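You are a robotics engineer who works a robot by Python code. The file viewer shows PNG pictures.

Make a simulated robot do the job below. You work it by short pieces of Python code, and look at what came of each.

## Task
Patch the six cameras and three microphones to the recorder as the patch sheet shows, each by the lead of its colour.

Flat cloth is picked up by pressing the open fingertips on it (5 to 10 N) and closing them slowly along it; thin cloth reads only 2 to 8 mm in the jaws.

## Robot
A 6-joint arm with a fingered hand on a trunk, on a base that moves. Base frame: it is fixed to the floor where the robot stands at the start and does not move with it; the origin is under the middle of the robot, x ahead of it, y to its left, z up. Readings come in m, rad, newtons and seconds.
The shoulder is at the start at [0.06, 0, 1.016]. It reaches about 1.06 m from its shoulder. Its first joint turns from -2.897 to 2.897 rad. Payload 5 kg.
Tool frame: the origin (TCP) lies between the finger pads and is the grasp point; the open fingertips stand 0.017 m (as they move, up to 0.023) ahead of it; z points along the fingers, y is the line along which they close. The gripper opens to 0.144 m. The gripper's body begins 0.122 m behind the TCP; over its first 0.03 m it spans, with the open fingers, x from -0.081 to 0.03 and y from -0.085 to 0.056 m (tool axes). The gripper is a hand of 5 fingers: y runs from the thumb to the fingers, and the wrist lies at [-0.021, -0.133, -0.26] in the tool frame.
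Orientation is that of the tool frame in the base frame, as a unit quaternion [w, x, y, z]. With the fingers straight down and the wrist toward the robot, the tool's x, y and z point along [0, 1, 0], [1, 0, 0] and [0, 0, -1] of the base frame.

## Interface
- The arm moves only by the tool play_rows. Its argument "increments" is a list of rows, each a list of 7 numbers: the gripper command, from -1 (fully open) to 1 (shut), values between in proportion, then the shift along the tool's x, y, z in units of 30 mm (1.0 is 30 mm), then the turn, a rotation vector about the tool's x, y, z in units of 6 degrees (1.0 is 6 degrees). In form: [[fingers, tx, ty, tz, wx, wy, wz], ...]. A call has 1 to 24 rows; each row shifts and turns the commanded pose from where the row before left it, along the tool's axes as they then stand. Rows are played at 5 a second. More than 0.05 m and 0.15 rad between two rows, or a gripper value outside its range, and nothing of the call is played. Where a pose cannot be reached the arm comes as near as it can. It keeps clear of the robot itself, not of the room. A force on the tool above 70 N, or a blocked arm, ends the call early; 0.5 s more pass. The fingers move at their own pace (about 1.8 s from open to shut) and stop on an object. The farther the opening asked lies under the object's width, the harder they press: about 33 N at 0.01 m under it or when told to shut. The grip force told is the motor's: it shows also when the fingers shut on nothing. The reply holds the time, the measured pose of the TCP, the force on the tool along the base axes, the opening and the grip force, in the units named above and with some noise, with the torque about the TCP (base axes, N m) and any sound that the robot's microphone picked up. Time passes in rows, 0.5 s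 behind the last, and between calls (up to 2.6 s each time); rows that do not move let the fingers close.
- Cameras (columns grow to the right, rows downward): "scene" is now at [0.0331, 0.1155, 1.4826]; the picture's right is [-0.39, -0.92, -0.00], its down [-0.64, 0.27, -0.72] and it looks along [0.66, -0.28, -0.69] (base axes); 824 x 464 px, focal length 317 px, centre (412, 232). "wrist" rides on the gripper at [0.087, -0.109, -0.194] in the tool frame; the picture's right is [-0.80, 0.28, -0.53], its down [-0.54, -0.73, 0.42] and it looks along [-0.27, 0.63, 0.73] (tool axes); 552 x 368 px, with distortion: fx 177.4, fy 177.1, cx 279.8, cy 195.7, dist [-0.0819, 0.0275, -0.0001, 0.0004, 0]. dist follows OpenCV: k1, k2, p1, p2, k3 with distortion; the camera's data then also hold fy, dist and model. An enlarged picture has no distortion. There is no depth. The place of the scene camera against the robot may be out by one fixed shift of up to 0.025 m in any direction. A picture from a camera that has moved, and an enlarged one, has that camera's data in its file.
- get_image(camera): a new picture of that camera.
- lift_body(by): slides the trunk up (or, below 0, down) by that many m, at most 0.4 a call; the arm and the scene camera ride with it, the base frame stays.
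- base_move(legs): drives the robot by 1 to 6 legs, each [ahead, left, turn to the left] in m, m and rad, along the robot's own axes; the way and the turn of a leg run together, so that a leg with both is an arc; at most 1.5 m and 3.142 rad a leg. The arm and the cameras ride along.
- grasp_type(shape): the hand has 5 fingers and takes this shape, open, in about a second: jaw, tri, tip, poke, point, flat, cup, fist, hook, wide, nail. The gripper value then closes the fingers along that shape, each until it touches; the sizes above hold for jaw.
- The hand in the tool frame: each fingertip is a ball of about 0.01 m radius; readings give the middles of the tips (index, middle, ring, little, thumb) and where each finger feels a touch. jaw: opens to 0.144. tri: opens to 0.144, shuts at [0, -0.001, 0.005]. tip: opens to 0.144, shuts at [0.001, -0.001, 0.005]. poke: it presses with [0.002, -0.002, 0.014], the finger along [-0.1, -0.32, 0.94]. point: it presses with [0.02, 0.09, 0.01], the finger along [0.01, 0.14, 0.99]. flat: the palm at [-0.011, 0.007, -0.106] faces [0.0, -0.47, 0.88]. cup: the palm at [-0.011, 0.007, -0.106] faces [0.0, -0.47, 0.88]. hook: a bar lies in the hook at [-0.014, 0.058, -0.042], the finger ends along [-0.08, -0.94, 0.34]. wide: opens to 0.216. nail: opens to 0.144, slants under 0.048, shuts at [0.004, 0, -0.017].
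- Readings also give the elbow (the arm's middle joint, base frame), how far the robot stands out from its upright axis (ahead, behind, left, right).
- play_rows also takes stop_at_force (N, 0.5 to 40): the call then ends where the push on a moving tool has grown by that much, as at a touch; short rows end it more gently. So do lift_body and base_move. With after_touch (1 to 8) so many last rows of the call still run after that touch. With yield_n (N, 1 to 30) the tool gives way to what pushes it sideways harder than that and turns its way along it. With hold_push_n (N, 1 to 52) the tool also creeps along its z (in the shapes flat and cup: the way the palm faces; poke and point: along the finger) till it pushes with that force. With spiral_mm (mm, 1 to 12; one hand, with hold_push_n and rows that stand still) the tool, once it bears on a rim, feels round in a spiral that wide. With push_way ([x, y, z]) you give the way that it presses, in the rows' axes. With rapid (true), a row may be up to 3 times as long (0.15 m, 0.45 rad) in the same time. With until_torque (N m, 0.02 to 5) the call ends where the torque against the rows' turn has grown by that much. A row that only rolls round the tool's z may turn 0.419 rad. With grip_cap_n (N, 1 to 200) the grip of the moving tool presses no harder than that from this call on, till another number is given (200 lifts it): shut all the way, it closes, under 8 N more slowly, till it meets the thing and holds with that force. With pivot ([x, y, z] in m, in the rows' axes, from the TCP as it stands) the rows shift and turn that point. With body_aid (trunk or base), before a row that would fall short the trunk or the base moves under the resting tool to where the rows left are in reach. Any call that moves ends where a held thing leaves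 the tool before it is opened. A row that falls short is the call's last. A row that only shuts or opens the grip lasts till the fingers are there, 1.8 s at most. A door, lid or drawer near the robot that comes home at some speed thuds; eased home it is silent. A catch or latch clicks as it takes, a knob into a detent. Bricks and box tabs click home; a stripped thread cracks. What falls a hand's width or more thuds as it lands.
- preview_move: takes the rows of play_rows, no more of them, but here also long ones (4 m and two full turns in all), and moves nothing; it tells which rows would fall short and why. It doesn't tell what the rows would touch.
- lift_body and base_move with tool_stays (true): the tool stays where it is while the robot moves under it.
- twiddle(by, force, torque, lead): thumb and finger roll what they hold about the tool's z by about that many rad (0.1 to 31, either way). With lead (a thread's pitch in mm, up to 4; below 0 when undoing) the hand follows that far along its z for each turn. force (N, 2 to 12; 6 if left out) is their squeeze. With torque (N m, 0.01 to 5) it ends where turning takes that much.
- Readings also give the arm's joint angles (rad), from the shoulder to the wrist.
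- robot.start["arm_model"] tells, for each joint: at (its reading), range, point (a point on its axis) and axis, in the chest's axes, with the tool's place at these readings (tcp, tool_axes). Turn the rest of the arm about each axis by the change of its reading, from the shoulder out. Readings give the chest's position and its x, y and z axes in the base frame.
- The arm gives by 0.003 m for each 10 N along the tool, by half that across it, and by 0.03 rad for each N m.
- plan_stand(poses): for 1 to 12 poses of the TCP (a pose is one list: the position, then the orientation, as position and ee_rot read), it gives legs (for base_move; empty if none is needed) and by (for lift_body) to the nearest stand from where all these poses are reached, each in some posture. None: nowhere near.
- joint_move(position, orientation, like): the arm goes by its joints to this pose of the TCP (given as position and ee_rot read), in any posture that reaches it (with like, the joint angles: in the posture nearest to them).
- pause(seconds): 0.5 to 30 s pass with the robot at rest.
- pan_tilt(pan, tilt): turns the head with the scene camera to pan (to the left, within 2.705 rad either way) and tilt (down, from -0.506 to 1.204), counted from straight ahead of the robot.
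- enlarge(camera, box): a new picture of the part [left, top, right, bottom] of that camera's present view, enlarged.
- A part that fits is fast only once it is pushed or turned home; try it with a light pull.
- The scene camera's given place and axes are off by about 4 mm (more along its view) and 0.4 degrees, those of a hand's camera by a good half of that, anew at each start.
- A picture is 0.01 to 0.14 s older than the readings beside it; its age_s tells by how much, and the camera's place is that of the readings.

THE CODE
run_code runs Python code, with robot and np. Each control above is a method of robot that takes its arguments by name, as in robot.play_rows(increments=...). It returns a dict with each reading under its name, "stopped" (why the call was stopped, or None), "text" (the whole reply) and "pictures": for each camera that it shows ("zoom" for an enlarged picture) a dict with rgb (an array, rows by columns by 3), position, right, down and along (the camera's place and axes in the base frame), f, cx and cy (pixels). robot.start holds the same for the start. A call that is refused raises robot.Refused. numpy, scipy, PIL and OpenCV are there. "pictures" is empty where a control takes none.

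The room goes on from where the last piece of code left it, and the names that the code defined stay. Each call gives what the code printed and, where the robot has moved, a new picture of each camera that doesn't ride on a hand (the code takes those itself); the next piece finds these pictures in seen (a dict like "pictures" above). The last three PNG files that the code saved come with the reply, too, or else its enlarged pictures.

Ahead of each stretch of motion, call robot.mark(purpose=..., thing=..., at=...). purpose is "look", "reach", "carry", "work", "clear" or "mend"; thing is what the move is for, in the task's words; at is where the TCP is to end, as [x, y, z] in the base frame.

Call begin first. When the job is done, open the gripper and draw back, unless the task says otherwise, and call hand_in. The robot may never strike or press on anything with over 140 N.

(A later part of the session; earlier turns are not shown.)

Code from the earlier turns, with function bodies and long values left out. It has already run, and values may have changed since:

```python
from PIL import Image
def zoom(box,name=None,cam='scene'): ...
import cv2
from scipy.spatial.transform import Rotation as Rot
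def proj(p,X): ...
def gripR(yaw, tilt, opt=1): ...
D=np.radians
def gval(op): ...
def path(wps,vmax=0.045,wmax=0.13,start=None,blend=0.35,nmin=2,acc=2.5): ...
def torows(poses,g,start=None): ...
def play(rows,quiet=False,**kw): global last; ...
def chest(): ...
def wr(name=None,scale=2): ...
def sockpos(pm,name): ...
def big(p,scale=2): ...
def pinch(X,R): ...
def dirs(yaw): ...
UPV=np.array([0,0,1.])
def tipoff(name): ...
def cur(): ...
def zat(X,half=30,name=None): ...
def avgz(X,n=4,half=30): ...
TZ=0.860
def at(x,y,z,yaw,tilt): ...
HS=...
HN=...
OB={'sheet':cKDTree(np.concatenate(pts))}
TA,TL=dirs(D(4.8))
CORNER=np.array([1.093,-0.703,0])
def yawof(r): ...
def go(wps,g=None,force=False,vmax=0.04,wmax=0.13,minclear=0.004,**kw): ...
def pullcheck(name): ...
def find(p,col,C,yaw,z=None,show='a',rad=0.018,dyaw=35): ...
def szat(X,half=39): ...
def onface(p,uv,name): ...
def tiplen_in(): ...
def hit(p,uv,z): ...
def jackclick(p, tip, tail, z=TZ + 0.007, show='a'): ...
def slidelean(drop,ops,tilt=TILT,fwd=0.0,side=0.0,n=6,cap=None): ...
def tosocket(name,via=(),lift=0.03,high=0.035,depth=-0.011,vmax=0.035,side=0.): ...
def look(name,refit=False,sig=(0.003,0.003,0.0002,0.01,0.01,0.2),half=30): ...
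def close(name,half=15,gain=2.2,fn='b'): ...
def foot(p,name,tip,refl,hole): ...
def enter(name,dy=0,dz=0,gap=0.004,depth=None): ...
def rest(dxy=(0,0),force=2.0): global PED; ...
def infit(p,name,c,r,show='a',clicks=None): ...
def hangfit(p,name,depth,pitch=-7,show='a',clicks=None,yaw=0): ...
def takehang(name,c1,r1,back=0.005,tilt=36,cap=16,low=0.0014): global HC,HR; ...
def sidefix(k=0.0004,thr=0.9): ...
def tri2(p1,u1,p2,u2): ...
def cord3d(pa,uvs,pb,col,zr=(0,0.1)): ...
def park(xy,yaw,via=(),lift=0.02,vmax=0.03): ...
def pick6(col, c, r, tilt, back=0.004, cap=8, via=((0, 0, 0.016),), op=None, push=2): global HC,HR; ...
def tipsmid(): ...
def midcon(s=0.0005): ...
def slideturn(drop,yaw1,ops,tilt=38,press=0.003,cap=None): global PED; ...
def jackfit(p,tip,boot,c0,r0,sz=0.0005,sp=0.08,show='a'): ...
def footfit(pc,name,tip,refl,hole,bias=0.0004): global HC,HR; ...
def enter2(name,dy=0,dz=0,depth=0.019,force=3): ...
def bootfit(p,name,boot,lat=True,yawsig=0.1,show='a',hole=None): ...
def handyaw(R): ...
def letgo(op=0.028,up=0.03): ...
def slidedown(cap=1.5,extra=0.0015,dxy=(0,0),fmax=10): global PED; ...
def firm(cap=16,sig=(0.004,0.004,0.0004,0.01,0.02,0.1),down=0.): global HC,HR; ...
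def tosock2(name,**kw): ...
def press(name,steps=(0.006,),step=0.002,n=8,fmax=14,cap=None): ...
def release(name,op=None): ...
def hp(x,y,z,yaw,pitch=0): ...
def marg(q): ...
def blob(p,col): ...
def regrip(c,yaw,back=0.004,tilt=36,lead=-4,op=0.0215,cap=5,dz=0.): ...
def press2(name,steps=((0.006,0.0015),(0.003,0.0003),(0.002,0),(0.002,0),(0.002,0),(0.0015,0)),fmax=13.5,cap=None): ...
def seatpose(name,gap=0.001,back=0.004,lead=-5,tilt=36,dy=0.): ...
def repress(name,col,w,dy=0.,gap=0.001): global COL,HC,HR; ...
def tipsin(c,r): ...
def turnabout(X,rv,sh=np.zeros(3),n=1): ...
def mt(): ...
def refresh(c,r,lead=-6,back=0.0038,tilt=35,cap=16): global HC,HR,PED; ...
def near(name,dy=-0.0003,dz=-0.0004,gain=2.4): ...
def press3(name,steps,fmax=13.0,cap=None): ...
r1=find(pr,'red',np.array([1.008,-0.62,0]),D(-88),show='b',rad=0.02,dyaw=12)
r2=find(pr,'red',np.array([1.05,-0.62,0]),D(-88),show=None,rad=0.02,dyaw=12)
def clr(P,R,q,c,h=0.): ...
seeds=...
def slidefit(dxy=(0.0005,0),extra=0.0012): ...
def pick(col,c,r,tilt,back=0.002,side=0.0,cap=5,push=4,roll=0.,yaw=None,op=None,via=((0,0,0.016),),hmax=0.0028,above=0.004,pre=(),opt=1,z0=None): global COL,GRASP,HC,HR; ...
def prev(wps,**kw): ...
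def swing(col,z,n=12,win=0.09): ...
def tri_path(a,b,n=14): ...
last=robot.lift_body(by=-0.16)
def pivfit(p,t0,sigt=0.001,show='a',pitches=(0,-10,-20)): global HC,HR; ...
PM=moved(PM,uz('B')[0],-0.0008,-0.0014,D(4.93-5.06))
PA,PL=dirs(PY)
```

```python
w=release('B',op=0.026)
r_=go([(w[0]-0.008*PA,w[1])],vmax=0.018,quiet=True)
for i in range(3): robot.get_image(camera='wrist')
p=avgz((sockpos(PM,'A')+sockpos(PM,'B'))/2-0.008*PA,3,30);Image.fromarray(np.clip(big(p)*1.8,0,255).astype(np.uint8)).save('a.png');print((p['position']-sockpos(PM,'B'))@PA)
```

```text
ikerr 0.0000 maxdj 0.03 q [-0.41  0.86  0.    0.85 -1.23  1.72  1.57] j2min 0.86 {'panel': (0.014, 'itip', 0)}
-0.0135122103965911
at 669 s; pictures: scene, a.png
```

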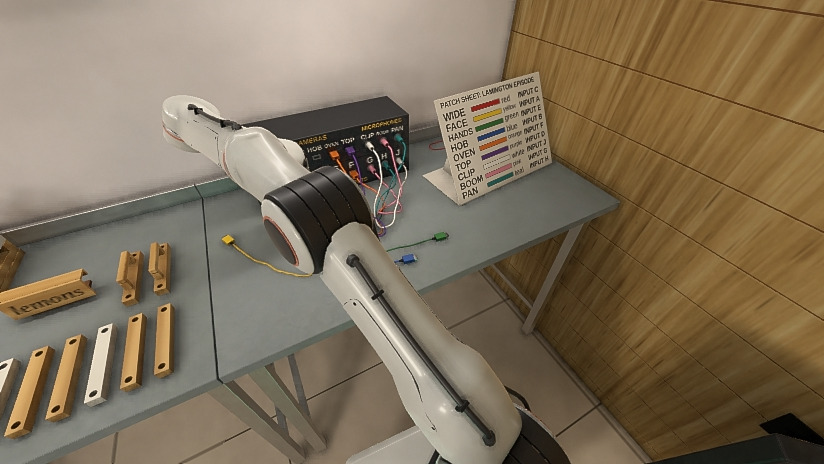

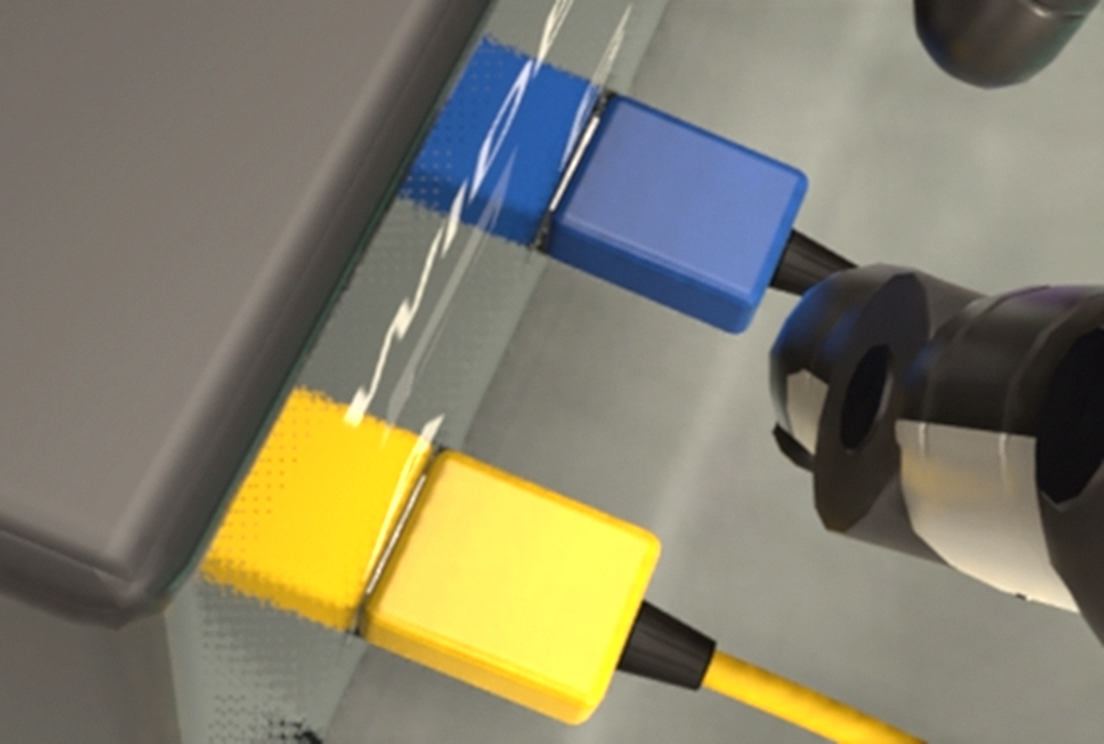

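```python
print(last['stands out'],last['robot x, y, heading'],last['trunk travel left (down, up)'])
print(r1,r2);print(seeds if 'seeds' in globals() else None);print({k:t.n for k,t in OB.items()},CORNER,TA,TL)
for n_,h_ in zip(HN,HS): print(n_,h_)
print(robot.start['arm_model'])
```

```text
[0.844, 0.319, 0.338, 0.319] [-0.0025, -0.002, -0.002] [-0.428, 0.162]
(array([ 1.013, -0.626,  0.866]), array([[ 0.1382,  0.9904, -0.0001],
       [-0.9904,  0.1382, -0.    ],
       [ 0.    ,  0.    ,  1.    ]])) (array([ 1.0544, -0.6203,  0.866 ]), array([[ 0.1423,  0.9898,  0.    ],
       [-0.9898,  0.1423,  0.    ],
       [ 0.    , -0.    ,  1.    ]]))
[array([ 0.3,  0.9,  0. ,  0.9, -1.3,  1.5,  2. ]), array([ 0.3,  0.9,  0. ,  0.9,  0.5,  1. , -1.3]), array([0.3, 0.9, 0. , 0.9, 0.3, 1. , 0.5]), array([ 0.3,  0.9,  0. ,  0.9, -0.5,  1. , -2. ]), array([ 0.3,  0.9,  0. ,  0.9,  1.2,  1.2, -2.5])]
{'sheet': 12196, 'panel': 10047} [ 1.093 -0.703  0.   ] [0.9965 0.0837 0.    ] [-0.0837  0.9965  0.    ]
itip [0.    0.02  0.005 0.011]
ttip [ 0.    -0.022  0.004  0.011]
iDIP [ 0.003  0.033 -0.015  0.012]
iPIP [ 0.006  0.045 -0.042  0.013]
iprox [ 0.008  0.043 -0.066  0.013]
iMCP [ 0.009  0.04  -0.09   0.016]
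mPIP [-0.016  0.03  -0.045  0.013]
rPIP [-0.039  0.028 -0.052  0.013]
lPIP [-0.06   0.02  -0.07   0.013]
mMCP [-0.016  0.04  -0.09   0.015]
rMCP [-0.04   0.036 -0.095  0.015]
lMCP [-0.064  0.03  -0.105  0.015]
tIP [ 0.003 -0.04  -0.023  0.013]
tMCP [ 0.008 -0.05  -0.065  0.017]
thenar [ 0.008 -0.045 -0.1    0.026]
palm [-0.05   0.    -0.125  0.033]
palm [-0.025  0.    -0.125  0.033]
palm [ 0.     0.    -0.125  0.033]
heel [-0.022 -0.04  -0.155  0.042]
flange [-0.021 -0.08  -0.19   0.048]
wrist [-0.021 -0.133 -0.26   0.064]
camera [ 0.09  -0.117 -0.203  0.026]
{'at': [1.32767, -0.01134, 0.0, 1.38771, -0.00035, 1.92754, -1.88443], 'range': [[-2.86234, 2.86234], [-1.46608, 2.05949], [0.0, 0.0], [0.03491, 2.56563], [-2.86234, 2.86234], [-2.86234, 2.86234], [-3.00197, 3.00197]], 'point': [[0.06, 0.0005, -0.1714], [0.06, 0.0006, 0.0002], [0.0597, 0.0018, 0.1064], [0.0685, -0.0333, 0.3544], [0.0977, -0.151, 0.4182], [0.1636, -0.4166, 0.4723], [0.2057, -0.4167, 0.4164]], 'axis': [[0.0, -0.0006, -1.0], [0.9706, 0.2408, -0.0001], [0.0, 0.0, 0.0], [0.9706, 0.2408, -0.0001], [0.2363, -0.9522, 0.1937], [0.9586, -0.2678, 0.0965], [0.6019, -0.0009, -0.7986]], 'slides': [False, False, False, False, False, False, False], 'tcp': [0.2969, -0.3955, 0.2121], 'tool_axes': [[0.0007, 1.0, -0.0006], [1.0, -0.0007, 0.0001], [0.0001, -0.0006, -1.0]]}
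at 669 s; pictures: none, as the robot has not moved
```

```python
import time,itertools
t0=time.time();c1,y1=r1[0],yawof(r1[1]);RES=[]
def gp(c,yaw,tilt,opt,roll=0,back=0.0,dz=0):
    a,lf=dirs(yaw);Rg=Rot.from_rotvec(a*roll).as_matrix()@gripR(yaw,tilt,opt)
    return pinch(np.r_[c[:2],TZ+0.0135+dz]-back*a,Rg)
for (cx,cy) in ((0.3,-0.2),(0.42,0.0),(0.42,-0.15),(0.44,-0.3)):
    hd=np.arctan2(-0.55-cy,1.0-cx)*0
    for opt in(1,2):
        for dl in(-40,-25,-10,0,10,25,40):
            for tl in(-30,-15,0,15,30,42):
                P_,R_=gp(c1,y1+D(dl),D(tl),opt)
                X=HS[:,:3]@R_.T+P_;rad=HS[:,3]
                d0=min((OB['sheet'].query(X)[0]-rad).min(),(np.where(X[:,2]>0.91+rad,0.017,0)-(X-CORNER)@TA-rad).min(),((X-CORNER)@TL+0.005-rad).min())
                if d0<-0.004: continue
                best=None
                for sd in seeds:
                    q,e,o,pts=clr(P_,R_,sd,np.array([cx,cy,1.175]),hd)
                    if e<1e-3:
                        m=min(v[0] for v in o.values())
                        if best is None or m>best[0]: best=(m,q,o)
                if best: RES.append((best[0],cx,cy,opt,dl,tl,best[1].round(2),{k:v for k,v in best[2].items() if v[0]<0.03}))
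RES.sort(key=lambda x:-x[0]);print(time.time()-t0)
for x in RES[:40]: print(x)
```

```text
3.425828456878662
(0.014, 0.42, -0.15, 1, 40, 42, array([ 0.48,  0.84,  0.  ,  1.75,  1.82, -0.93,  0.51]), {'sheet': (0.014, 'fore0.3'), 'backwall': (0.029, 'camera')})
(0.014, 0.44, -0.3, 1, 40, 42, array([ 0.21,  0.73,  0.  ,  1.99,  1.98, -1.07,  0.74]), {'sheet': (0.014, 'rMCP'), 'backwall': (0.029, 'camera')})
(0.008, 0.44, -0.3, 2, -40, 15, array([ 0.47,  0.55,  0.  ,  2.01, -1.87,  0.31,  1.64]), {'sheet': (0.008, 'fore0.1'), 'backwall': (0.013, 'iPIP'), 'sidewall': (0.028, 'lMCP')})
(0.007, 0.3, -0.2, 2, -40, 30, array([ 0.41,  0.97,  0.  ,  1.29, -1.35,  0.64,  0.76]), {'sheet': (0.009, 'fore0.3'), 'backwall': (0.007, 'iPIP')})
(0.007, 0.42, 0.0, 2, -40, 30, array([ 0.76,  0.99,  0.  ,  1.24, -1.2 ,  0.35,  0.5 ]), {'sheet': (0.021, 'fore0.3'), 'backwall': (0.007, 'iPIP')})
(0.007, 0.42, -0.15, 2, -40, 30, array([ 0.57,  0.78,  0.  ,  1.66, -1.72,  0.47,  1.14]), {'sheet': (0.029, 'fore0.2'), 'backwall': (0.007, 'iPIP')})
(0.007, 0.44, -0.3, 2, -40, 30, array([ 0.33,  0.62,  0.  ,  1.96, -1.84,  0.64,  1.39]), {'backwall': (0.007, 'iPIP')})
(0.006, 0.42, -0.15, 2, -40, 15, array([ 0.69,  0.75,  0.  ,  1.65, -1.11,  0.17,  0.76]), {'sheet': (0.006, 'fore0.1'), 'backwall': (0.013, 'iPIP'), 'sidewall': (0.028, 'lMCP')})
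(0.004, 0.42, 0.0, 1, 40, 42, array([ 0.7 ,  1.  ,  0.  ,  1.41, -1.74,  0.78,  2.94]), {'sheet': (0.004, 'fore0.4'), 'backwall': (0.029, 'camera')})
(0.003, 0.42, 0.0, 2, -40, 15, array([ 0.86,  1.01,  0.  ,  1.16, -0.15,  0.34, -0.41]), {'sheet': (0.003, 'fore0.1'), 'backwall': (0.013, 'iPIP'), 'sidewall': (0.028, 'lMCP')})
(-0.0, 0.42, -0.15, 2, -25, 42, array([ 0.56,  0.76,  0.  ,  1.78, -2.34,  0.54,  1.43]), {'sheet': (0.003, 'fore0.2'), 'backwall': (-0.0, 'iprox')})
(-0.0, 0.44, -0.3, 2, -25, 42, array([ 0.3 ,  0.63,  0.  ,  2.06, -2.26,  0.75,  1.47]), {'sheet': (0.006, 'fore0.2'), 'backwall': (-0.0, 'iprox')})
(-0.001, 0.44, -0.3, 2, -25, 30, array([ 0.4 ,  0.56,  0.  ,  2.07, -2.28,  0.48,  1.66]), {'sheet': (-0.001, 'fore0.1'), 'backwall': (0.007, 'iPIP')})
(-0.002, 0.3, -0.2, 1, 40, 30, array([ 0.35,  1.04,  0.  ,  1.21, -1.32,  1.17,  2.45]), {'sheet': (0.007, 'fore0.4'), 'backwall': (-0.002, 'camera')})
(-0.002, 0.42, 0.0, 1, 40, 30, array([ 0.7 ,  1.03,  0.  ,  1.23, -1.36,  0.87,  2.38]), {'sheet': (0.021, 'lMCP'), 'backwall': (-0.002, 'camera')})
(-0.002, 0.42, 0.0, 2, -25, 42, array([ 0.76,  0.95,  0.  ,  1.41, -2.21,  0.29,  1.26]), {'sheet': (-0.002, 'fore0.3'), 'backwall': (-0.0, 'iprox')})
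(-0.002, 0.42, -0.15, 1, 40, 30, array([ 0.5 ,  0.83,  0.  ,  1.62, -1.47,  0.94,  2.68]), {'sheet': (0.021, 'lMCP'), 'backwall': (-0.002, 'camera')})
(-0.002, 0.42, -0.15, 2, -25, 30, array([ 0.64,  0.73,  0.  ,  1.74, -2.26,  0.25,  1.55]), {'sheet': (-0.002, 'fore0.1'), 'backwall': (0.007, 'iPIP')})
(-0.002, 0.44, -0.3, 1, 40, 30, array([ 0.25,  0.7 ,  0.  ,  1.89, -1.46,  1.04,  2.89]), {'sheet': (0.021, 'lMCP'), 'backwall': (-0.002, 'camera')})
(-0.003, 0.3, -0.2, 2, -40, 15, array([ 0.51,  0.91,  0.  ,  1.33, -0.89,  0.39,  0.54]), {'sheet': (-0.003, 'fore0.1'), 'backwall': (0.013, 'iPIP'), 'sidewall': (0.028, 'lMCP')})
(-0.004, 0.42, 0.0, 1, 25, 42, array([ 0.63,  1.1 ,  0.  ,  1.19, -1.53,  1.08,  2.76]), {'sheet': (0.027, 'fore0.6'), 'backwall': (-0.004, 'camera')})
(-0.004, 0.42, -0.15, 1, 25, 42, array([ 0.42,  0.93,  0.  ,  1.55, -1.56,  1.17,  2.99]), {'backwall': (-0.004, 'camera')})
(-0.004, 0.44, -0.3, 1, 25, 42, array([ 0.18,  0.82,  0.  ,  1.79,  2.35, -1.27,  0.72]), {'backwall': (-0.004, 'camera')})
(-0.007, 0.42, 0.0, 2, -25, 30, array([ 0.83,  0.95,  0.  ,  1.32, -0.56,  0.09, -0.21]), {'sheet': (-0.007, 'fore0.2'), 'backwall': (0.007, 'iPIP')})
(-0.008, 0.3, -0.2, 1, 25, 42, array([ 0.28,  1.16,  0.  ,  1.08, -1.45,  1.4 ,  2.72]), {'sheet': (-0.008, 'fore0.5'), 'backwall': (-0.004, 'camera')})
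(-0.013, 0.3, -0.2, 2, -25, 30, array([ 0.46,  0.89,  0.  ,  1.43, -1.48,  0.35,  0.83]), {'sheet': (-0.013, 'fore0.2'), 'backwall': (0.007, 'iPIP')})
(-0.014, 0.3, -0.2, 2, -25, 42, array([ 0.39,  0.93,  0.  ,  1.44, -1.84,  0.58,  0.99]), {'sheet': (-0.014, 'fore0.2'), 'backwall': (-0.0, 'iprox')})
(-0.016, 0.3, -0.2, 1, 40, 42, array([ 0.32,  1.01,  0.  ,  1.38, -1.58,  1.08,  2.88]), {'sheet': (-0.016, 'fore0.4'), 'backwall': (0.029, 'camera')})
at 669 s; pictures: none, as the robot has not moved
```

```python
def bestclr(P_,R_,ch,hd=0.,sds=None):
    best=None
    for sd in (sds or seeds[:3]):
        q,e,o,pts=clr(P_,R_,sd,np.array(ch),hd)
        if e<1e-3:
            k=min(o,key=lambda k:o[k][0]);m=o[k][0]
            if best is None or m>best[0]+0.002: best=(m,k+':'+o[k][1],q)
    return best
for ch in ((0.2,-0.15,1.175),(0.3,-0.15,1.175),(0.40,-0.15,1.175)):
    print('chest',ch)
    for yw in(-50,-40,-30,-20,-10,0,10,25):
        s=''
        for tl in(-10,0,10,20,28,36):
            b=bestclr(*gp(c1,D(yw),D(tl),1),ch)
            s+=' | %5.0f %-14s'%(b[0]*1000,b[1][:14]) if b else ' | '+' '*20
        print('%4d'%yw,s)
```

```text
chest (0.2, -0.15, 1.175)
 -50  |                      |                      |                      |                      |                      |                     
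 -40  |                      |                      |                      |                      |                      |   -55 sheet:fore0.4 
 -30  |                      |                      |                      |                      |   -43 sheet:fore0.3  |   -54 sheet:fore0.3 
 -20  |                      |                      |                      |   -43 sheet:fore0.3  |   -40 sheet:fore0.2  |   -57 sheet:fore0.2 
 -10  |                      |                      |                      |   -36 sheet:fore0.2  |   -44 sheet:fore0.2  |   -51 sheet:fore0.1 
   0  |                      |                      |   -39 sheet:fore0.3  |   -36 sheet:fore0.1  |   -54 sheet:fore0.1  |   -47 sheet:wrist   
  10  |                      |                      |   -32 sheet:fore0.2  |   -50 sheet:fore0.1  |   -54 sheet:wrist    |   -54 sheet:wrist   
  25  |                      |                      |   -38 sheet:fore0.1  |   -61 sheet:wrist    |   -43 sheet:wrist    |   -32 sheet:flange  
chest (0.3, -0.15, 1.175)
 -50  |                      |                      |                      |   -38 backwall:camer |   -20 backwall:camer |    -3 sheet:fore0.5 
 -40  |                      |                      |   -54 backwall:camer |   -27 backwall:camer |    -4 backwall:camer |    -9 sheet:fore0.4 
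 -30  |                      |                      |   -44 backwall:camer |   -12 backwall:camer |    -5 sheet:fore0.3  |   -25 sheet:fore0.3 
 -20  |                      |   -65 backwall:camer |   -31 backwall:camer |     3 sheet:fore0.3  |   -21 sheet:fore0.2  |   -48 sheet:fore0.2 
 -10  |                      |   -52 backwall:camer |   -15 backwall:camer |   -12 sheet:fore0.2  |   -34 sheet:fore0.1  |   -49 sheet:fore0.1 
   0  |   -69 backwall:camer |   -34 backwall:camer |     3 sheet:fore0.2  |   -28 sheet:fore0.1  |   -54 sheet:fore0.1  |   -47 sheet:wrist   
  10  |   -49 backwall:camer |   -14 backwall:camer |    -6 sheet:fore0.1  |   -42 sheet:fore0.1  |   -54 sheet:wrist    |   -54 sheet:wrist   
  25  |   -12 backwall:camer |     2 sheet:fore0.2  |   -27 sheet:fore0.1  |   -61 sheet:wrist    |   -43 sheet:wrist    |   -32 sheet:flange  
chest (0.4, -0.15, 1.175)
 -50  |                      |   -82 backwall:camer |   -60 backwall:camer |   -38 backwall:camer |   -20 backwall:camer |    -2 backwall:camer
 -40  |  -105 backwall:camer |   -81 backwall:camer |   -54 backwall:camer |   -27 backwall:camer |    -4 backwall:camer |    13 sheet:lMCP    
 -30  |  -104 backwall:camer |   -75 backwall:camer |   -44 backwall:camer |   -12 backwall:camer |     9 sheet:lMCP     |    -5 sheet:fore0.2 
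 -20  |   -97 backwall:camer |   -65 backwall:camer |   -31 backwall:camer |     4 backwall:camer |    -6 sheet:fore0.2  |   -33 sheet:fore0.2 
 -10  |   -85 backwall:camer |   -52 backwall:camer |   -15 backwall:camer |     3 sheet:fore0.1  |   -28 sheet:fore0.1  |   -46 sheet:fore0.1 
   0  |   -69 backwall:camer |   -34 backwall:camer |     3 backwall:camer |   -21 sheet:fore0.1  |   -53 sheet:fore0.1  |   -47 sheet:wrist   
  10  |   -49 backwall:camer |   -14 backwall:camer |     1 sheet:fore0.1  |   -36 sheet:fore0.1  |   -54 sheet:wrist    |   -54 sheet:wrist   
  25  |   -12 backwall:camer |    14 sheet:fore0.1  |   -24 sheet:wrist    |   -61 sheet:wrist    |   -43 sheet:wrist    |   -32 sheet:flange
at 669 s; pictures: none, as the robot has not moved
```

```python
sd=[np.array([0.6,0.9,0,1.4,-1.45,1.0,2.6])]
for dl in(20,25,30,35,40,45):
    out=[]
    for cx in(0.36,0.42):
        for cy in(-0.2,-0.12,-0.04):
            for tl in(30,33,36,39,42,45):
                P_,R_=gp(c1,y1+D(dl),D(tl),1)
                q,e,o,pts=clr(P_,R_,sd[0],np.array([cx,cy,1.175]),0.)
                if e<1e-3 and q[6]<2.9: out.append((min(v[0] for v in o.values()),cx,cy,tl,q.round(2),{k:v for k,v in o.items() if v[0]<0.05}))
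    out.sort(key=lambda x:-x[0]);print(dl,out[0]);print('    cx .36',[x for x in out if x[1]==0.36][0])
pts_=OB['sheet'].data;print(pts_.min(0),pts_.max(0))
```

```text
20 (-0.013, 0.36, -0.12, 45, array([ 0.41,  1.13,  0.  ,  1.16, -1.52,  1.34,  2.83]), {'sheet': (0.012, 'fore0.6'), 'backwall': (-0.013, 'wrist')})
    cx .36 (-0.013, 0.36, -0.12, 45, array([ 0.41,  1.13,  0.  ,  1.16, -1.52,  1.34,  2.83]), {'sheet': (0.012, 'fore0.6'), 'backwall': (-0.013, 'wrist')})
25 (0.002, 0.36, -0.12, 45, array([ 0.42,  1.08,  0.  ,  1.27, -1.56,  1.23,  2.89]), {'sheet': (0.011, 'fore0.5'), 'backwall': (0.002, 'camera')})
    cx .36 (0.002, 0.36, -0.12, 45, array([ 0.42,  1.08,  0.  ,  1.27, -1.56,  1.23,  2.89]), {'sheet': (0.011, 'fore0.5'), 'backwall': (0.002, 'camera')})
30 (0.007, 0.36, -0.12, 42, array([ 0.44,  1.04,  0.  ,  1.33, -1.55,  1.13,  2.85]), {'sheet': (0.013, 'fore0.5'), 'backwall': (0.007, 'camera')})
    cx .36 (0.007, 0.36, -0.12, 42, array([ 0.44,  1.04,  0.  ,  1.33, -1.55,  1.13,  2.85]), {'sheet': (0.013, 'fore0.5'), 'backwall': (0.007, 'camera')})
35 (0.011, 0.36, -0.2, 39, array([ 0.34,  0.93,  0.  ,  1.52, -1.53,  1.11,  2.89]), {'sheet': (0.016, 'fore0.4'), 'backwall': (0.011, 'camera')})
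    cx .36 (0.011, 0.36, -0.2, 39, array([ 0.34,  0.93,  0.  ,  1.52, -1.53,  1.11,  2.89]), {'sheet': (0.016, 'fore0.4'), 'backwall': (0.011, 'camera')})
40 (0.015, 0.42, -0.04, 39, array([ 0.65,  0.94,  0.  ,  1.49, -1.68,  0.82,  2.88]), {'sheet': (0.015, 'fore0.4'), 'backwall': (0.022, 'camera')})
    cx .36 (0.014, 0.36, -0.2, 36, array([ 0.37,  0.89,  0.  ,  1.56, -1.53,  1.02,  2.83]), {'sheet': (0.015, 'fore0.3'), 'backwall': (0.014, 'camera')})
45 (0.01, 0.36, -0.2, 33, array([ 0.39,  0.87,  0.  ,  1.58, -1.51,  0.95,  2.75]), {'sheet': (0.01, 'lMCP'), 'backwall': (0.015, 'camera')})
    cx .36 (0.01, 0.36, -0.2, 33, array([ 0.39,  0.87,  0.  ,  1.58, -1.51,  0.95,  2.75]), {'sheet': (0.01, 'lMCP'), 'backwall': (0.015, 'camera')})
[ 0.661 -0.703  0.86 ] [ 0.926  -0.254   1.1243]
at 669 s; pictures: none, as the robot has not moved
```

```python
p=robot.get_image(camera='scene')['pictures']['scene']
z=zoom([200,200,670,464]);Image.fromarray(z['rgb']).resize((1400,788),Image.LANCZOS).save('a.png')
print(robot.start['text'][:1500])
```

```text
t: 0.0
position: [0.297, -0.3964, 1.2271]
ee_rot: [0.001, 0.708, 0.707, 0.0]
ft_force: [0.2, -0.3, -0.2]
ft_torque: [-0.04, -0.02, -0.02]
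opening: 0.1437
finger_force: 0.0
shape: jaw
fingertips: [[0.009, 0.0807, 0.0057], [-0.0156, 0.0816, 0.0059], [-0.0391, 0.0832, -0.0002], [-0.0609, 0.0802, -0.0259], [0.0003, -0.083, 0.0036]]
joint angles: [1.328, -0.01, 0.0, 1.388, 0.0, 1.927, -1.885]
elbow: [0.0651, -0.0345, 1.3725]
trunk travel left (down, up): [-0.425, 0.165]
robot x, y, heading: [-0.0025, -0.002, -0.002]
stands out: [0.405, 0.319, 0.319, 0.486]
chest position: [-0.0002, -0.0009, 1.016]
chest axes: [[1.0, 0.0, 0.0], [0.0, 1.0, 0.0006], [0.0, -0.0006, 1.0]]
head pan, tilt: [-0.401, 0.766]
at 669 s; pictures: a.png
```

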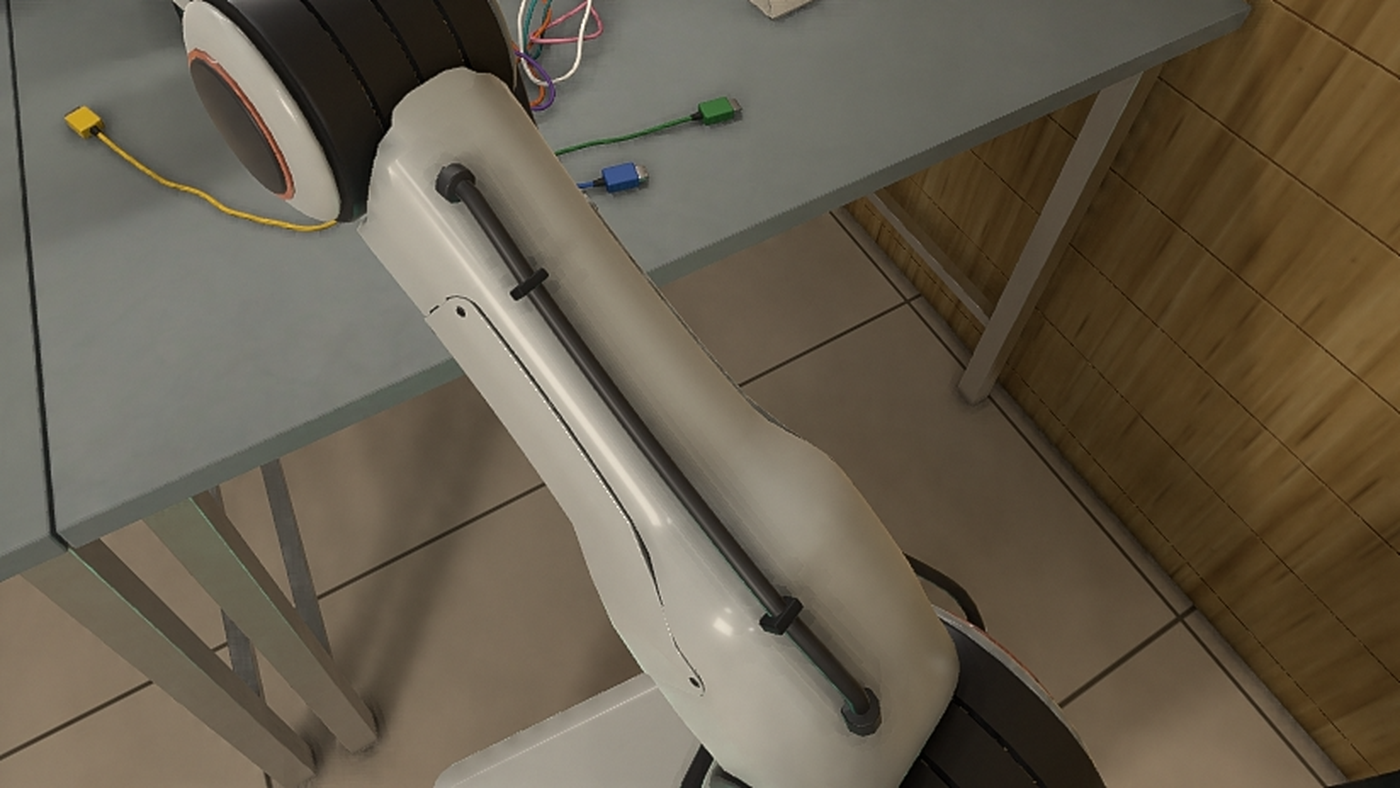

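```python
P,R=cur();Rg=gripR(D(-42),D(36))
robot.mark(purpose='reach',thing='red plug behind the patch sheet',at=list(map(float,gp(c1,D(-42),D(36),1)[0])))
r_=go([(P+np.array([-0.05,0,0.08]),R),at(0.66,-0.05,1.07,-12,30),(np.array([0.575,-0.36,1.075]),Rg)],g=gval(0.034),vmax=0.045)
last=robot.lift_body(by=0.16);print(last['stopped'],last['position'],last['chest position'],last['trunk travel left (down, up)'],last['stands out'])
w=robot.get_image(camera='wrist')['pictures']['wrist']
Image.fromarray(w['rgb']).resize((1104,736),Image.LANCZOS).save('a.png')
```

```text
ikerr 0.0000 maxdj 0.15 q [ 0.3   0.16  0.    1.72 -1.33  1.42  2.15] j2min 0.09 {'panel': (0.039, 'itip', 0)}
t 673.6 | position [0.5734, -0.3612, 1.071] | ee_rot [0.11, 0.887, -0.344, 0.288] | ft_force [-0.5, 0.2, -0.3] | ft_torque [0.01, -0.01, 0.01] | opening 0.0313 | finger_force 0.0 | joint angles [0.3, 0.168, 0.0, 1.719, -1.328, 1.421, 2.152]
   > joints allow a turn about the tool's z of: [1.92, -1.571]
   tips [0.0005, 0.0258, 0.0064] [-0.0006, -0.0282, 0.0042] stopped: None
None [0.5735, -0.3604, 1.2318] [0.0001, -0.0003, 1.1767] [-0.588, 0.002] [0.636, 0.319, 0.319, 0.401]
at 676 s; pictures: scene, a.png
```

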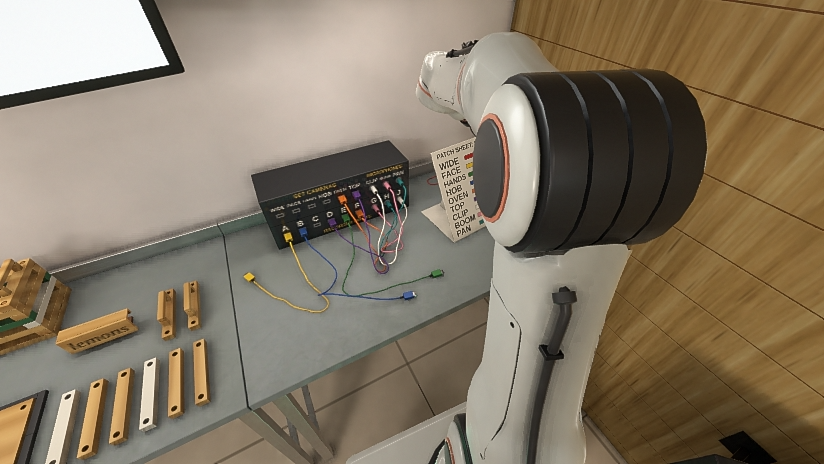

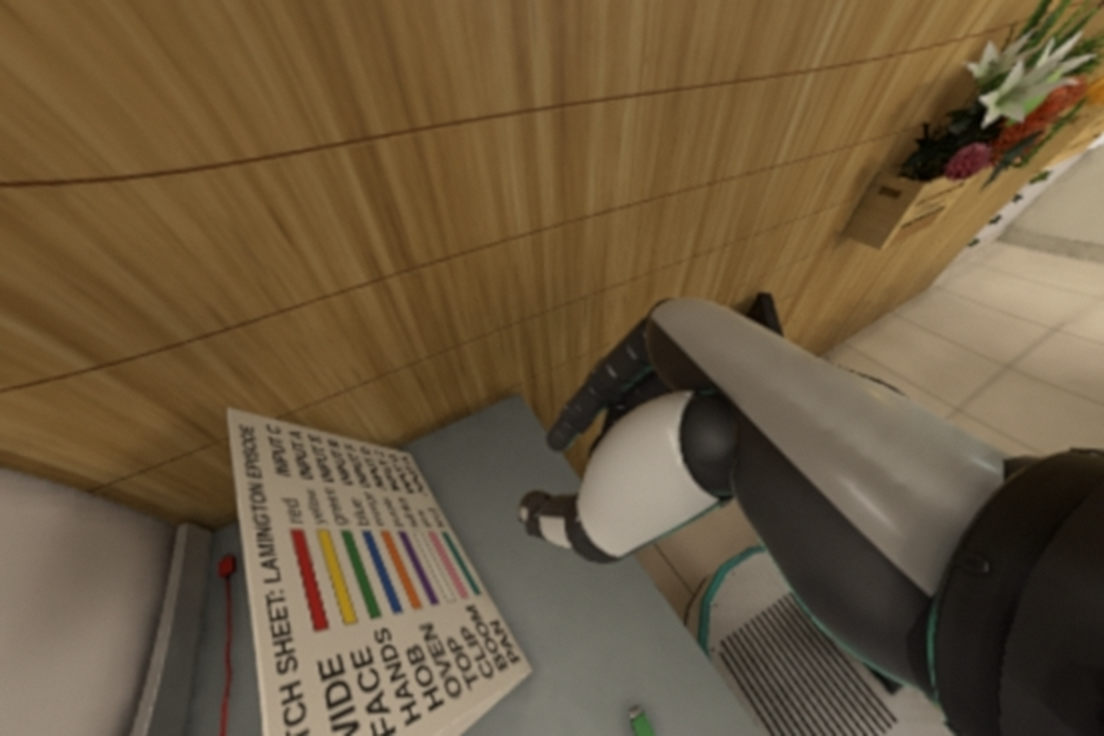

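```python
last=robot.base_move(legs=[[0.38,-0.19,0.0]]);print(last['text'])
robot.get_image(camera='wrist');w=robot.get_image(camera='wrist')['pictures']['wrist']
Image.fromarray(w['rgb']).resize((1104,736),Image.LANCZOS).save('a.png')
```

```text
t: 679.0
position: [0.9569, -0.5506, 1.2325]
ee_rot: [0.11, 0.888, -0.342, 0.287]
ft_force: [0.7, 0.4, 0.1]
ft_torque: [0.02, -0.01, 0.03]
opening: 0.0313
finger_force: 0.0
shape: tip
fingertips: [[0.0005, 0.0258, 0.0064], [-0.0122, -0.0052, -0.0677], [-0.0351, -0.0093, -0.079], [-0.0524, -0.0115, -0.0883], [-0.0006, -0.0282, 0.0042]]
joint angles: [0.3, 0.166, 0.0, 1.717, -1.328, 1.422, 2.147]
elbow: [0.5329, -0.2177, 1.5191]
trunk travel left (down, up): [-0.587, 0.003]
robot x, y, heading: [0.3804, -0.1913, -0.0]
stands out: [0.636, 0.319, 0.319, 0.401]
chest position: [0.3826, -0.1906, 1.1771]
chest axes: [[1.0, 0.0016, -0.0009], [-0.0016, 1.0, 0.0002], [0.0009, -0.0002, 1.0]]
head pan, tilt: [-0.401, 0.766]
at 679 s; pictures: scene, a.png
```

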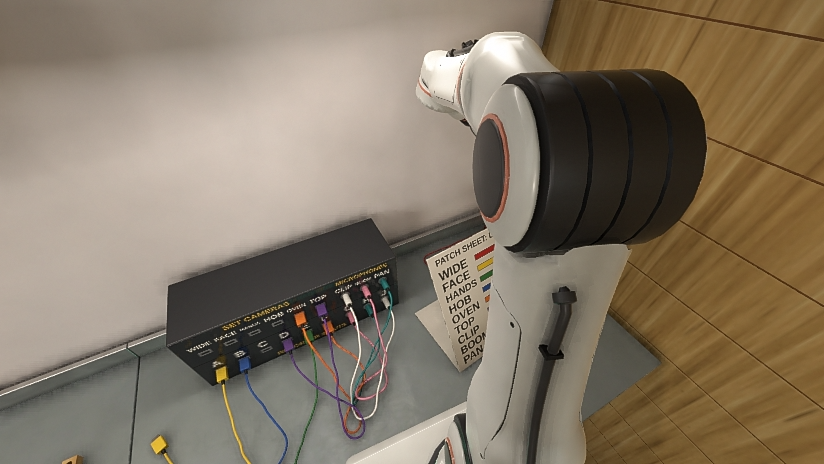

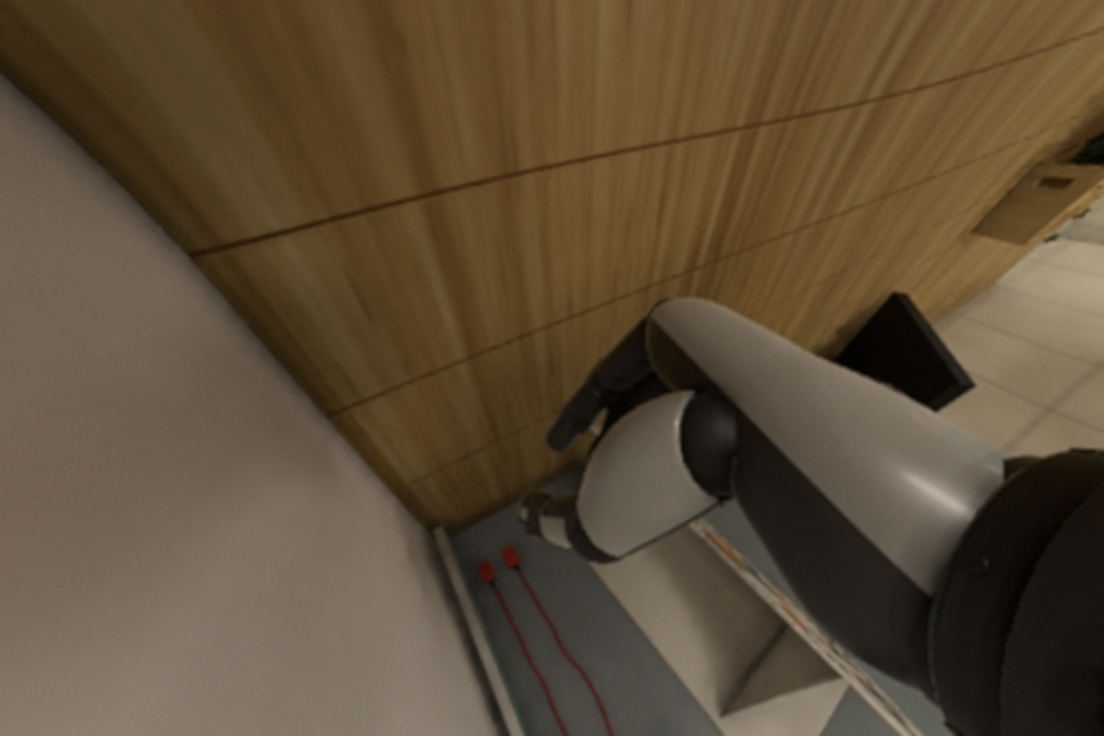

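```python
p=zat(r1[0]+np.array([0.02,0,0]),30);r1n=find(p,'red',r1[0],yawof(r1[1]),rad=0.012,dyaw=15,show='a');r2n=find(p,'red',r2[0],yawof(r2[1]),rad=0.012,dyaw=15,show=None)
pw=zat(np.array([0.97,-0.55,0.93]),120);im=np.clip(big(pw)*1.5,0,255).astype(np.uint8)
def seg(im,p,a,b,col=(0,255,0)):
    X=np.linspace(a,b,30);ok=((X-p['position'])@p['along'])>0.02;u=proj(p,X[ok])*2
    if len(u)>1: cv2.polylines(im,[np.round(np.clip(u,-5000,5000)*8).astype(np.int32)],False,col,1,cv2.LINE_AA,3)
C0=np.r_[CORNER[:2],TZ]
seg(im,pw,C0,C0+TL*0.6);seg(im,pw,C0,C0-TA*0.5);seg(im,pw,C0+0.05*UPV,C0+0.05*UPV+TL*0.6,(255,255,0));seg(im,pw,C0+TA*0.017-TL*0.005,C0+TA*0.017-TL*0.005+0.5*UPV,(0,255,255))
seg(im,pw,np.array([0.804,-0.2605,1.124]),np.array([0.885,-0.673,1.124]),(255,0,255));seg(im,pw,np.array([0.8445,-0.254,0.86]),np.array([0.926,-0.666,0.86]),(255,0,255))
Image.fromarray(im).save('b.png')
```

```text
  (camera and reading differ by mm [-0.8  1.9 -2.2] )
   coarse score 0.97 moved mm [-1.7 -1.9  0. ]
red centre [ 1.0115 -0.6278  0.866 ] yaw,pitch(down+),roll [-81.2  -0.    0. ] n [279] rms mm [0.21] moved mm [-0.1  0.2  0. ]
   coarse score 0.97 moved mm [-1.1 -1.8  0. ]
red centre [ 1.053 -0.622  0.866] yaw,pitch(down+),roll [-82.1  -0.   -0. ] n [297] rms mm [0.13] moved mm [-0.1 -0.4 -0. ]
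  (camera and reading differ by mm [-0.8  1.9 -2.2] )
at 679 s; pictures: a.png, b.png
```

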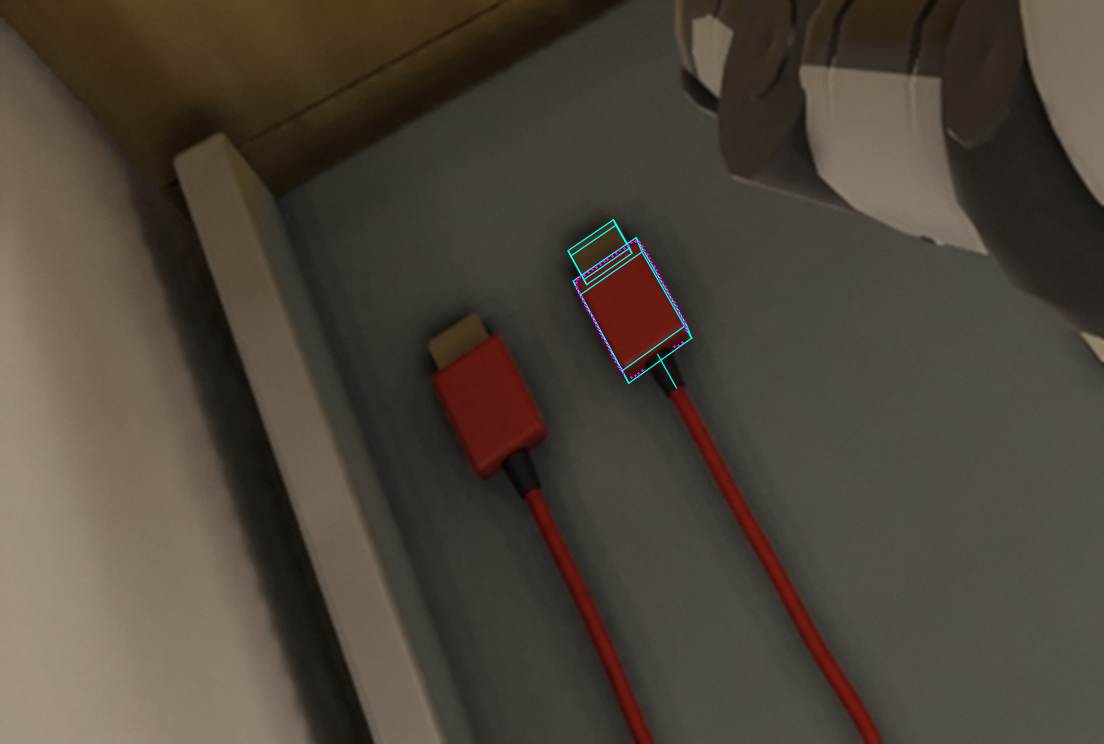

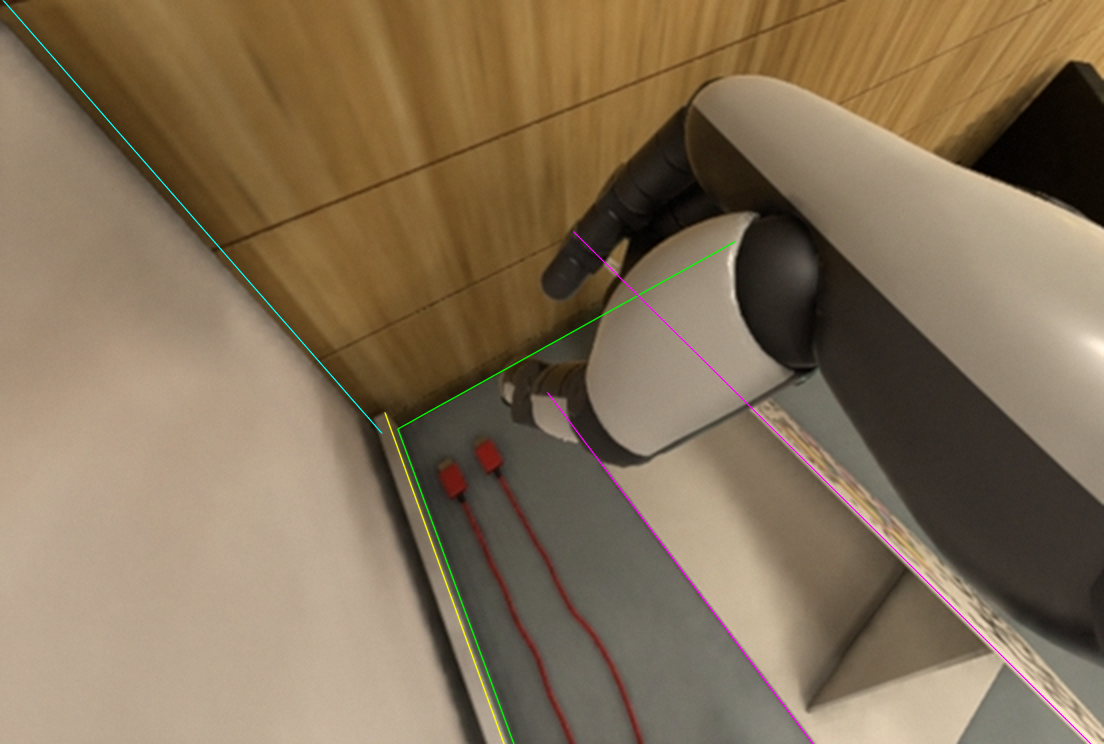

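```python
r1=r1n;r2=r2n;c1=r1[0]
def clrpath(ps,every=2,q=None):
    q=np.array(last['joint angles']) if q is None else q;c,h=chest();mins={}
    for i,(P_,R_) in enumerate(ps):
        q,e,o,pts=clr(P_,R_,q,c,h)
        if every and (i%every==0 or i==len(ps)-1): print(i,P_.round(3),q.round(2),'e%.4f'%e,{k:v for k,v in o.items() if v[0]<0.05})
        for k,v in o.items():
            if k not in mins or v[0]<mins[k][0]: mins[k]=v+(i,)
    return mins,q
for yw,tl in((-42,36),(-44,37),(-46,38),(-40,35)):
    tg=gp(c1,D(yw),D(tl),1)
    ps=path([(tg[0]+np.array([-0.012,0.03,0.2]),tg[1]),(tg[0]+np.array([-0.002,0.012,0.06]),tg[1]),tg],vmax=0.025)
    m,q=clrpath(ps,every=0);print(yw,tl,m,q.round(2))
tg=gp(c1,D(-43),D(36.5),1);ps=path([(tg[0]+np.array([-0.012,0.03,0.2]),tg[1]),(tg[0]+np.array([-0.002,0.012,0.06]),tg[1]),tg],vmax=0.025);clrpath(ps)
```

```text
-42 36 {'sheet': (0.015, 'lMCP', 16), 'panel': (0.127, 'fore0.2', 16), 'backwall': (0.016, 'camera', 14), 'sidewall': (0.059, 'iDIP', 16)} [ 0.4   0.86  0.    1.63 -1.57  0.99  2.89]
-44 37 {'sheet': (0.018, 'lMCP', 6), 'panel': (0.123, 'fore0.2', 16), 'backwall': (0.014, 'camera', 15), 'sidewall': (0.06, 'iDIP', 16)} [ 0.39  0.87  0.    1.61 -1.57  1.02  2.91]
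-46 38 {'sheet': (0.019, 'lMCP', 6), 'panel': (0.119, 'fore0.2', 16), 'backwall': (0.013, 'camera', 13), 'sidewall': (0.061, 'iDIP', 16)} [ 0.38  0.89  0.    1.6  -1.56  1.05  2.92]
-40 35 {'sheet': (0.012, 'lMCP', 16), 'panel': (0.131, 'fore0.2', 16), 'backwall': (0.017, 'camera', 14), 'sidewall': (0.057, 'iPIP', 16)} [ 0.41  0.85  0.    1.64 -1.57  0.95  2.86]
0 [ 0.959 -0.552  1.222] [ 0.31  0.18  0.    1.72 -1.33  1.4   2.17] e0.0000 {}
2 [ 0.969 -0.564  1.182] [ 0.32  0.25  0.    1.74 -1.33  1.33  2.26] e0.0000 {'backwall': (0.049, 'camera')}
4 [ 0.981 -0.578  1.138] [ 0.34  0.33  0.    1.74 -1.35  1.26  2.36] e0.0000 {'sheet': (0.042, 'lPIP'), 'backwall': (0.039, 'camera')}
6 [ 0.991 -0.59   1.093] [ 0.35  0.43  0.    1.73 -1.38  1.2   2.46] e0.0000 {'sheet': (0.018, 'lMCP'), 'backwall': (0.029, 'camera')}
8 [ 0.998 -0.6    1.047] [ 0.36  0.52  0.    1.72 -1.41  1.14  2.56] e0.0000 {'sheet': (0.025, 'palm'), 'backwall': (0.023, 'camera')}
10 [ 1.002 -0.606  1.   ] [ 0.37  0.61  0.    1.71 -1.45  1.09  2.67] e0.0000 {'sheet': (0.046, 'palm'), 'backwall': (0.02, 'camera')}
12 [ 1.005 -0.612  0.952] [ 0.38  0.7   0.    1.69 -1.49  1.05  2.76] e0.0000 {'sheet': (0.049, 'lMCP'), 'backwall': (0.017, 'camera')}
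14 [ 1.007 -0.62   0.905] [ 0.39  0.8   0.    1.65 -1.54  1.02  2.85] e0.0000 {'sheet': (0.029, 'lMCP'), 'backwall': (0.015, 'camera')}
16 [ 1.008 -0.626  0.877] [ 0.4   0.87  0.    1.62 -1.57  1.    2.9 ] e0.0000 {'sheet': (0.017, 'lMCP'), 'backwall': (0.015, 'camera')}
at 679 s; pictures: none, as the robot has not moved
```

```python
SREF=szat(np.array([0.77,-0.27,1.0]),75)
def sheetdiff(fn='c'):
    s=szat(np.array([0.77,-0.27,1.0]),75);a=SREF['rgb'].mean(2);b=s['rgb'].mean(2)
    Image.fromarray(np.clip(np.stack([a,b,b],2)*1.2,0,255).astype(np.uint8)).resize((1236,696)).save(fn+'.png');return s
tg=gp(c1,D(-43),D(36.5),1)
ps=path([(tg[0]+np.array([-0.011,0.028,0.2]),tg[1]),(tg[0]+np.array([-0.005,0.018,0.115]),tg[1])],vmax=0.022);clrpath(ps,every=0)
r_=play(torows(ps,gval(0.034)))
sheetdiff();wr();wr('a');None
```

```text
t 682.8 | position [1.0027, -0.6092, 0.9937] | ee_rot [0.116, 0.883, -0.35, 0.292] | ft_force [-0.1, 0.0, -0.5] | ft_torque [0.0, 0.01, 0.03] | opening 0.0313 | finger_force 0.1 | joint angles [0.368, 0.621, 0.0, 1.705, -1.459, 1.094, 2.684]
   > joints allow a turn about the tool's z of: [1.745, -1.222]
   tips [0.0005, 0.0258, 0.0064] [-0.0006, -0.0282, 0.0042] stopped: None
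at 683 s; pictures: scene, c.png, a.png
```

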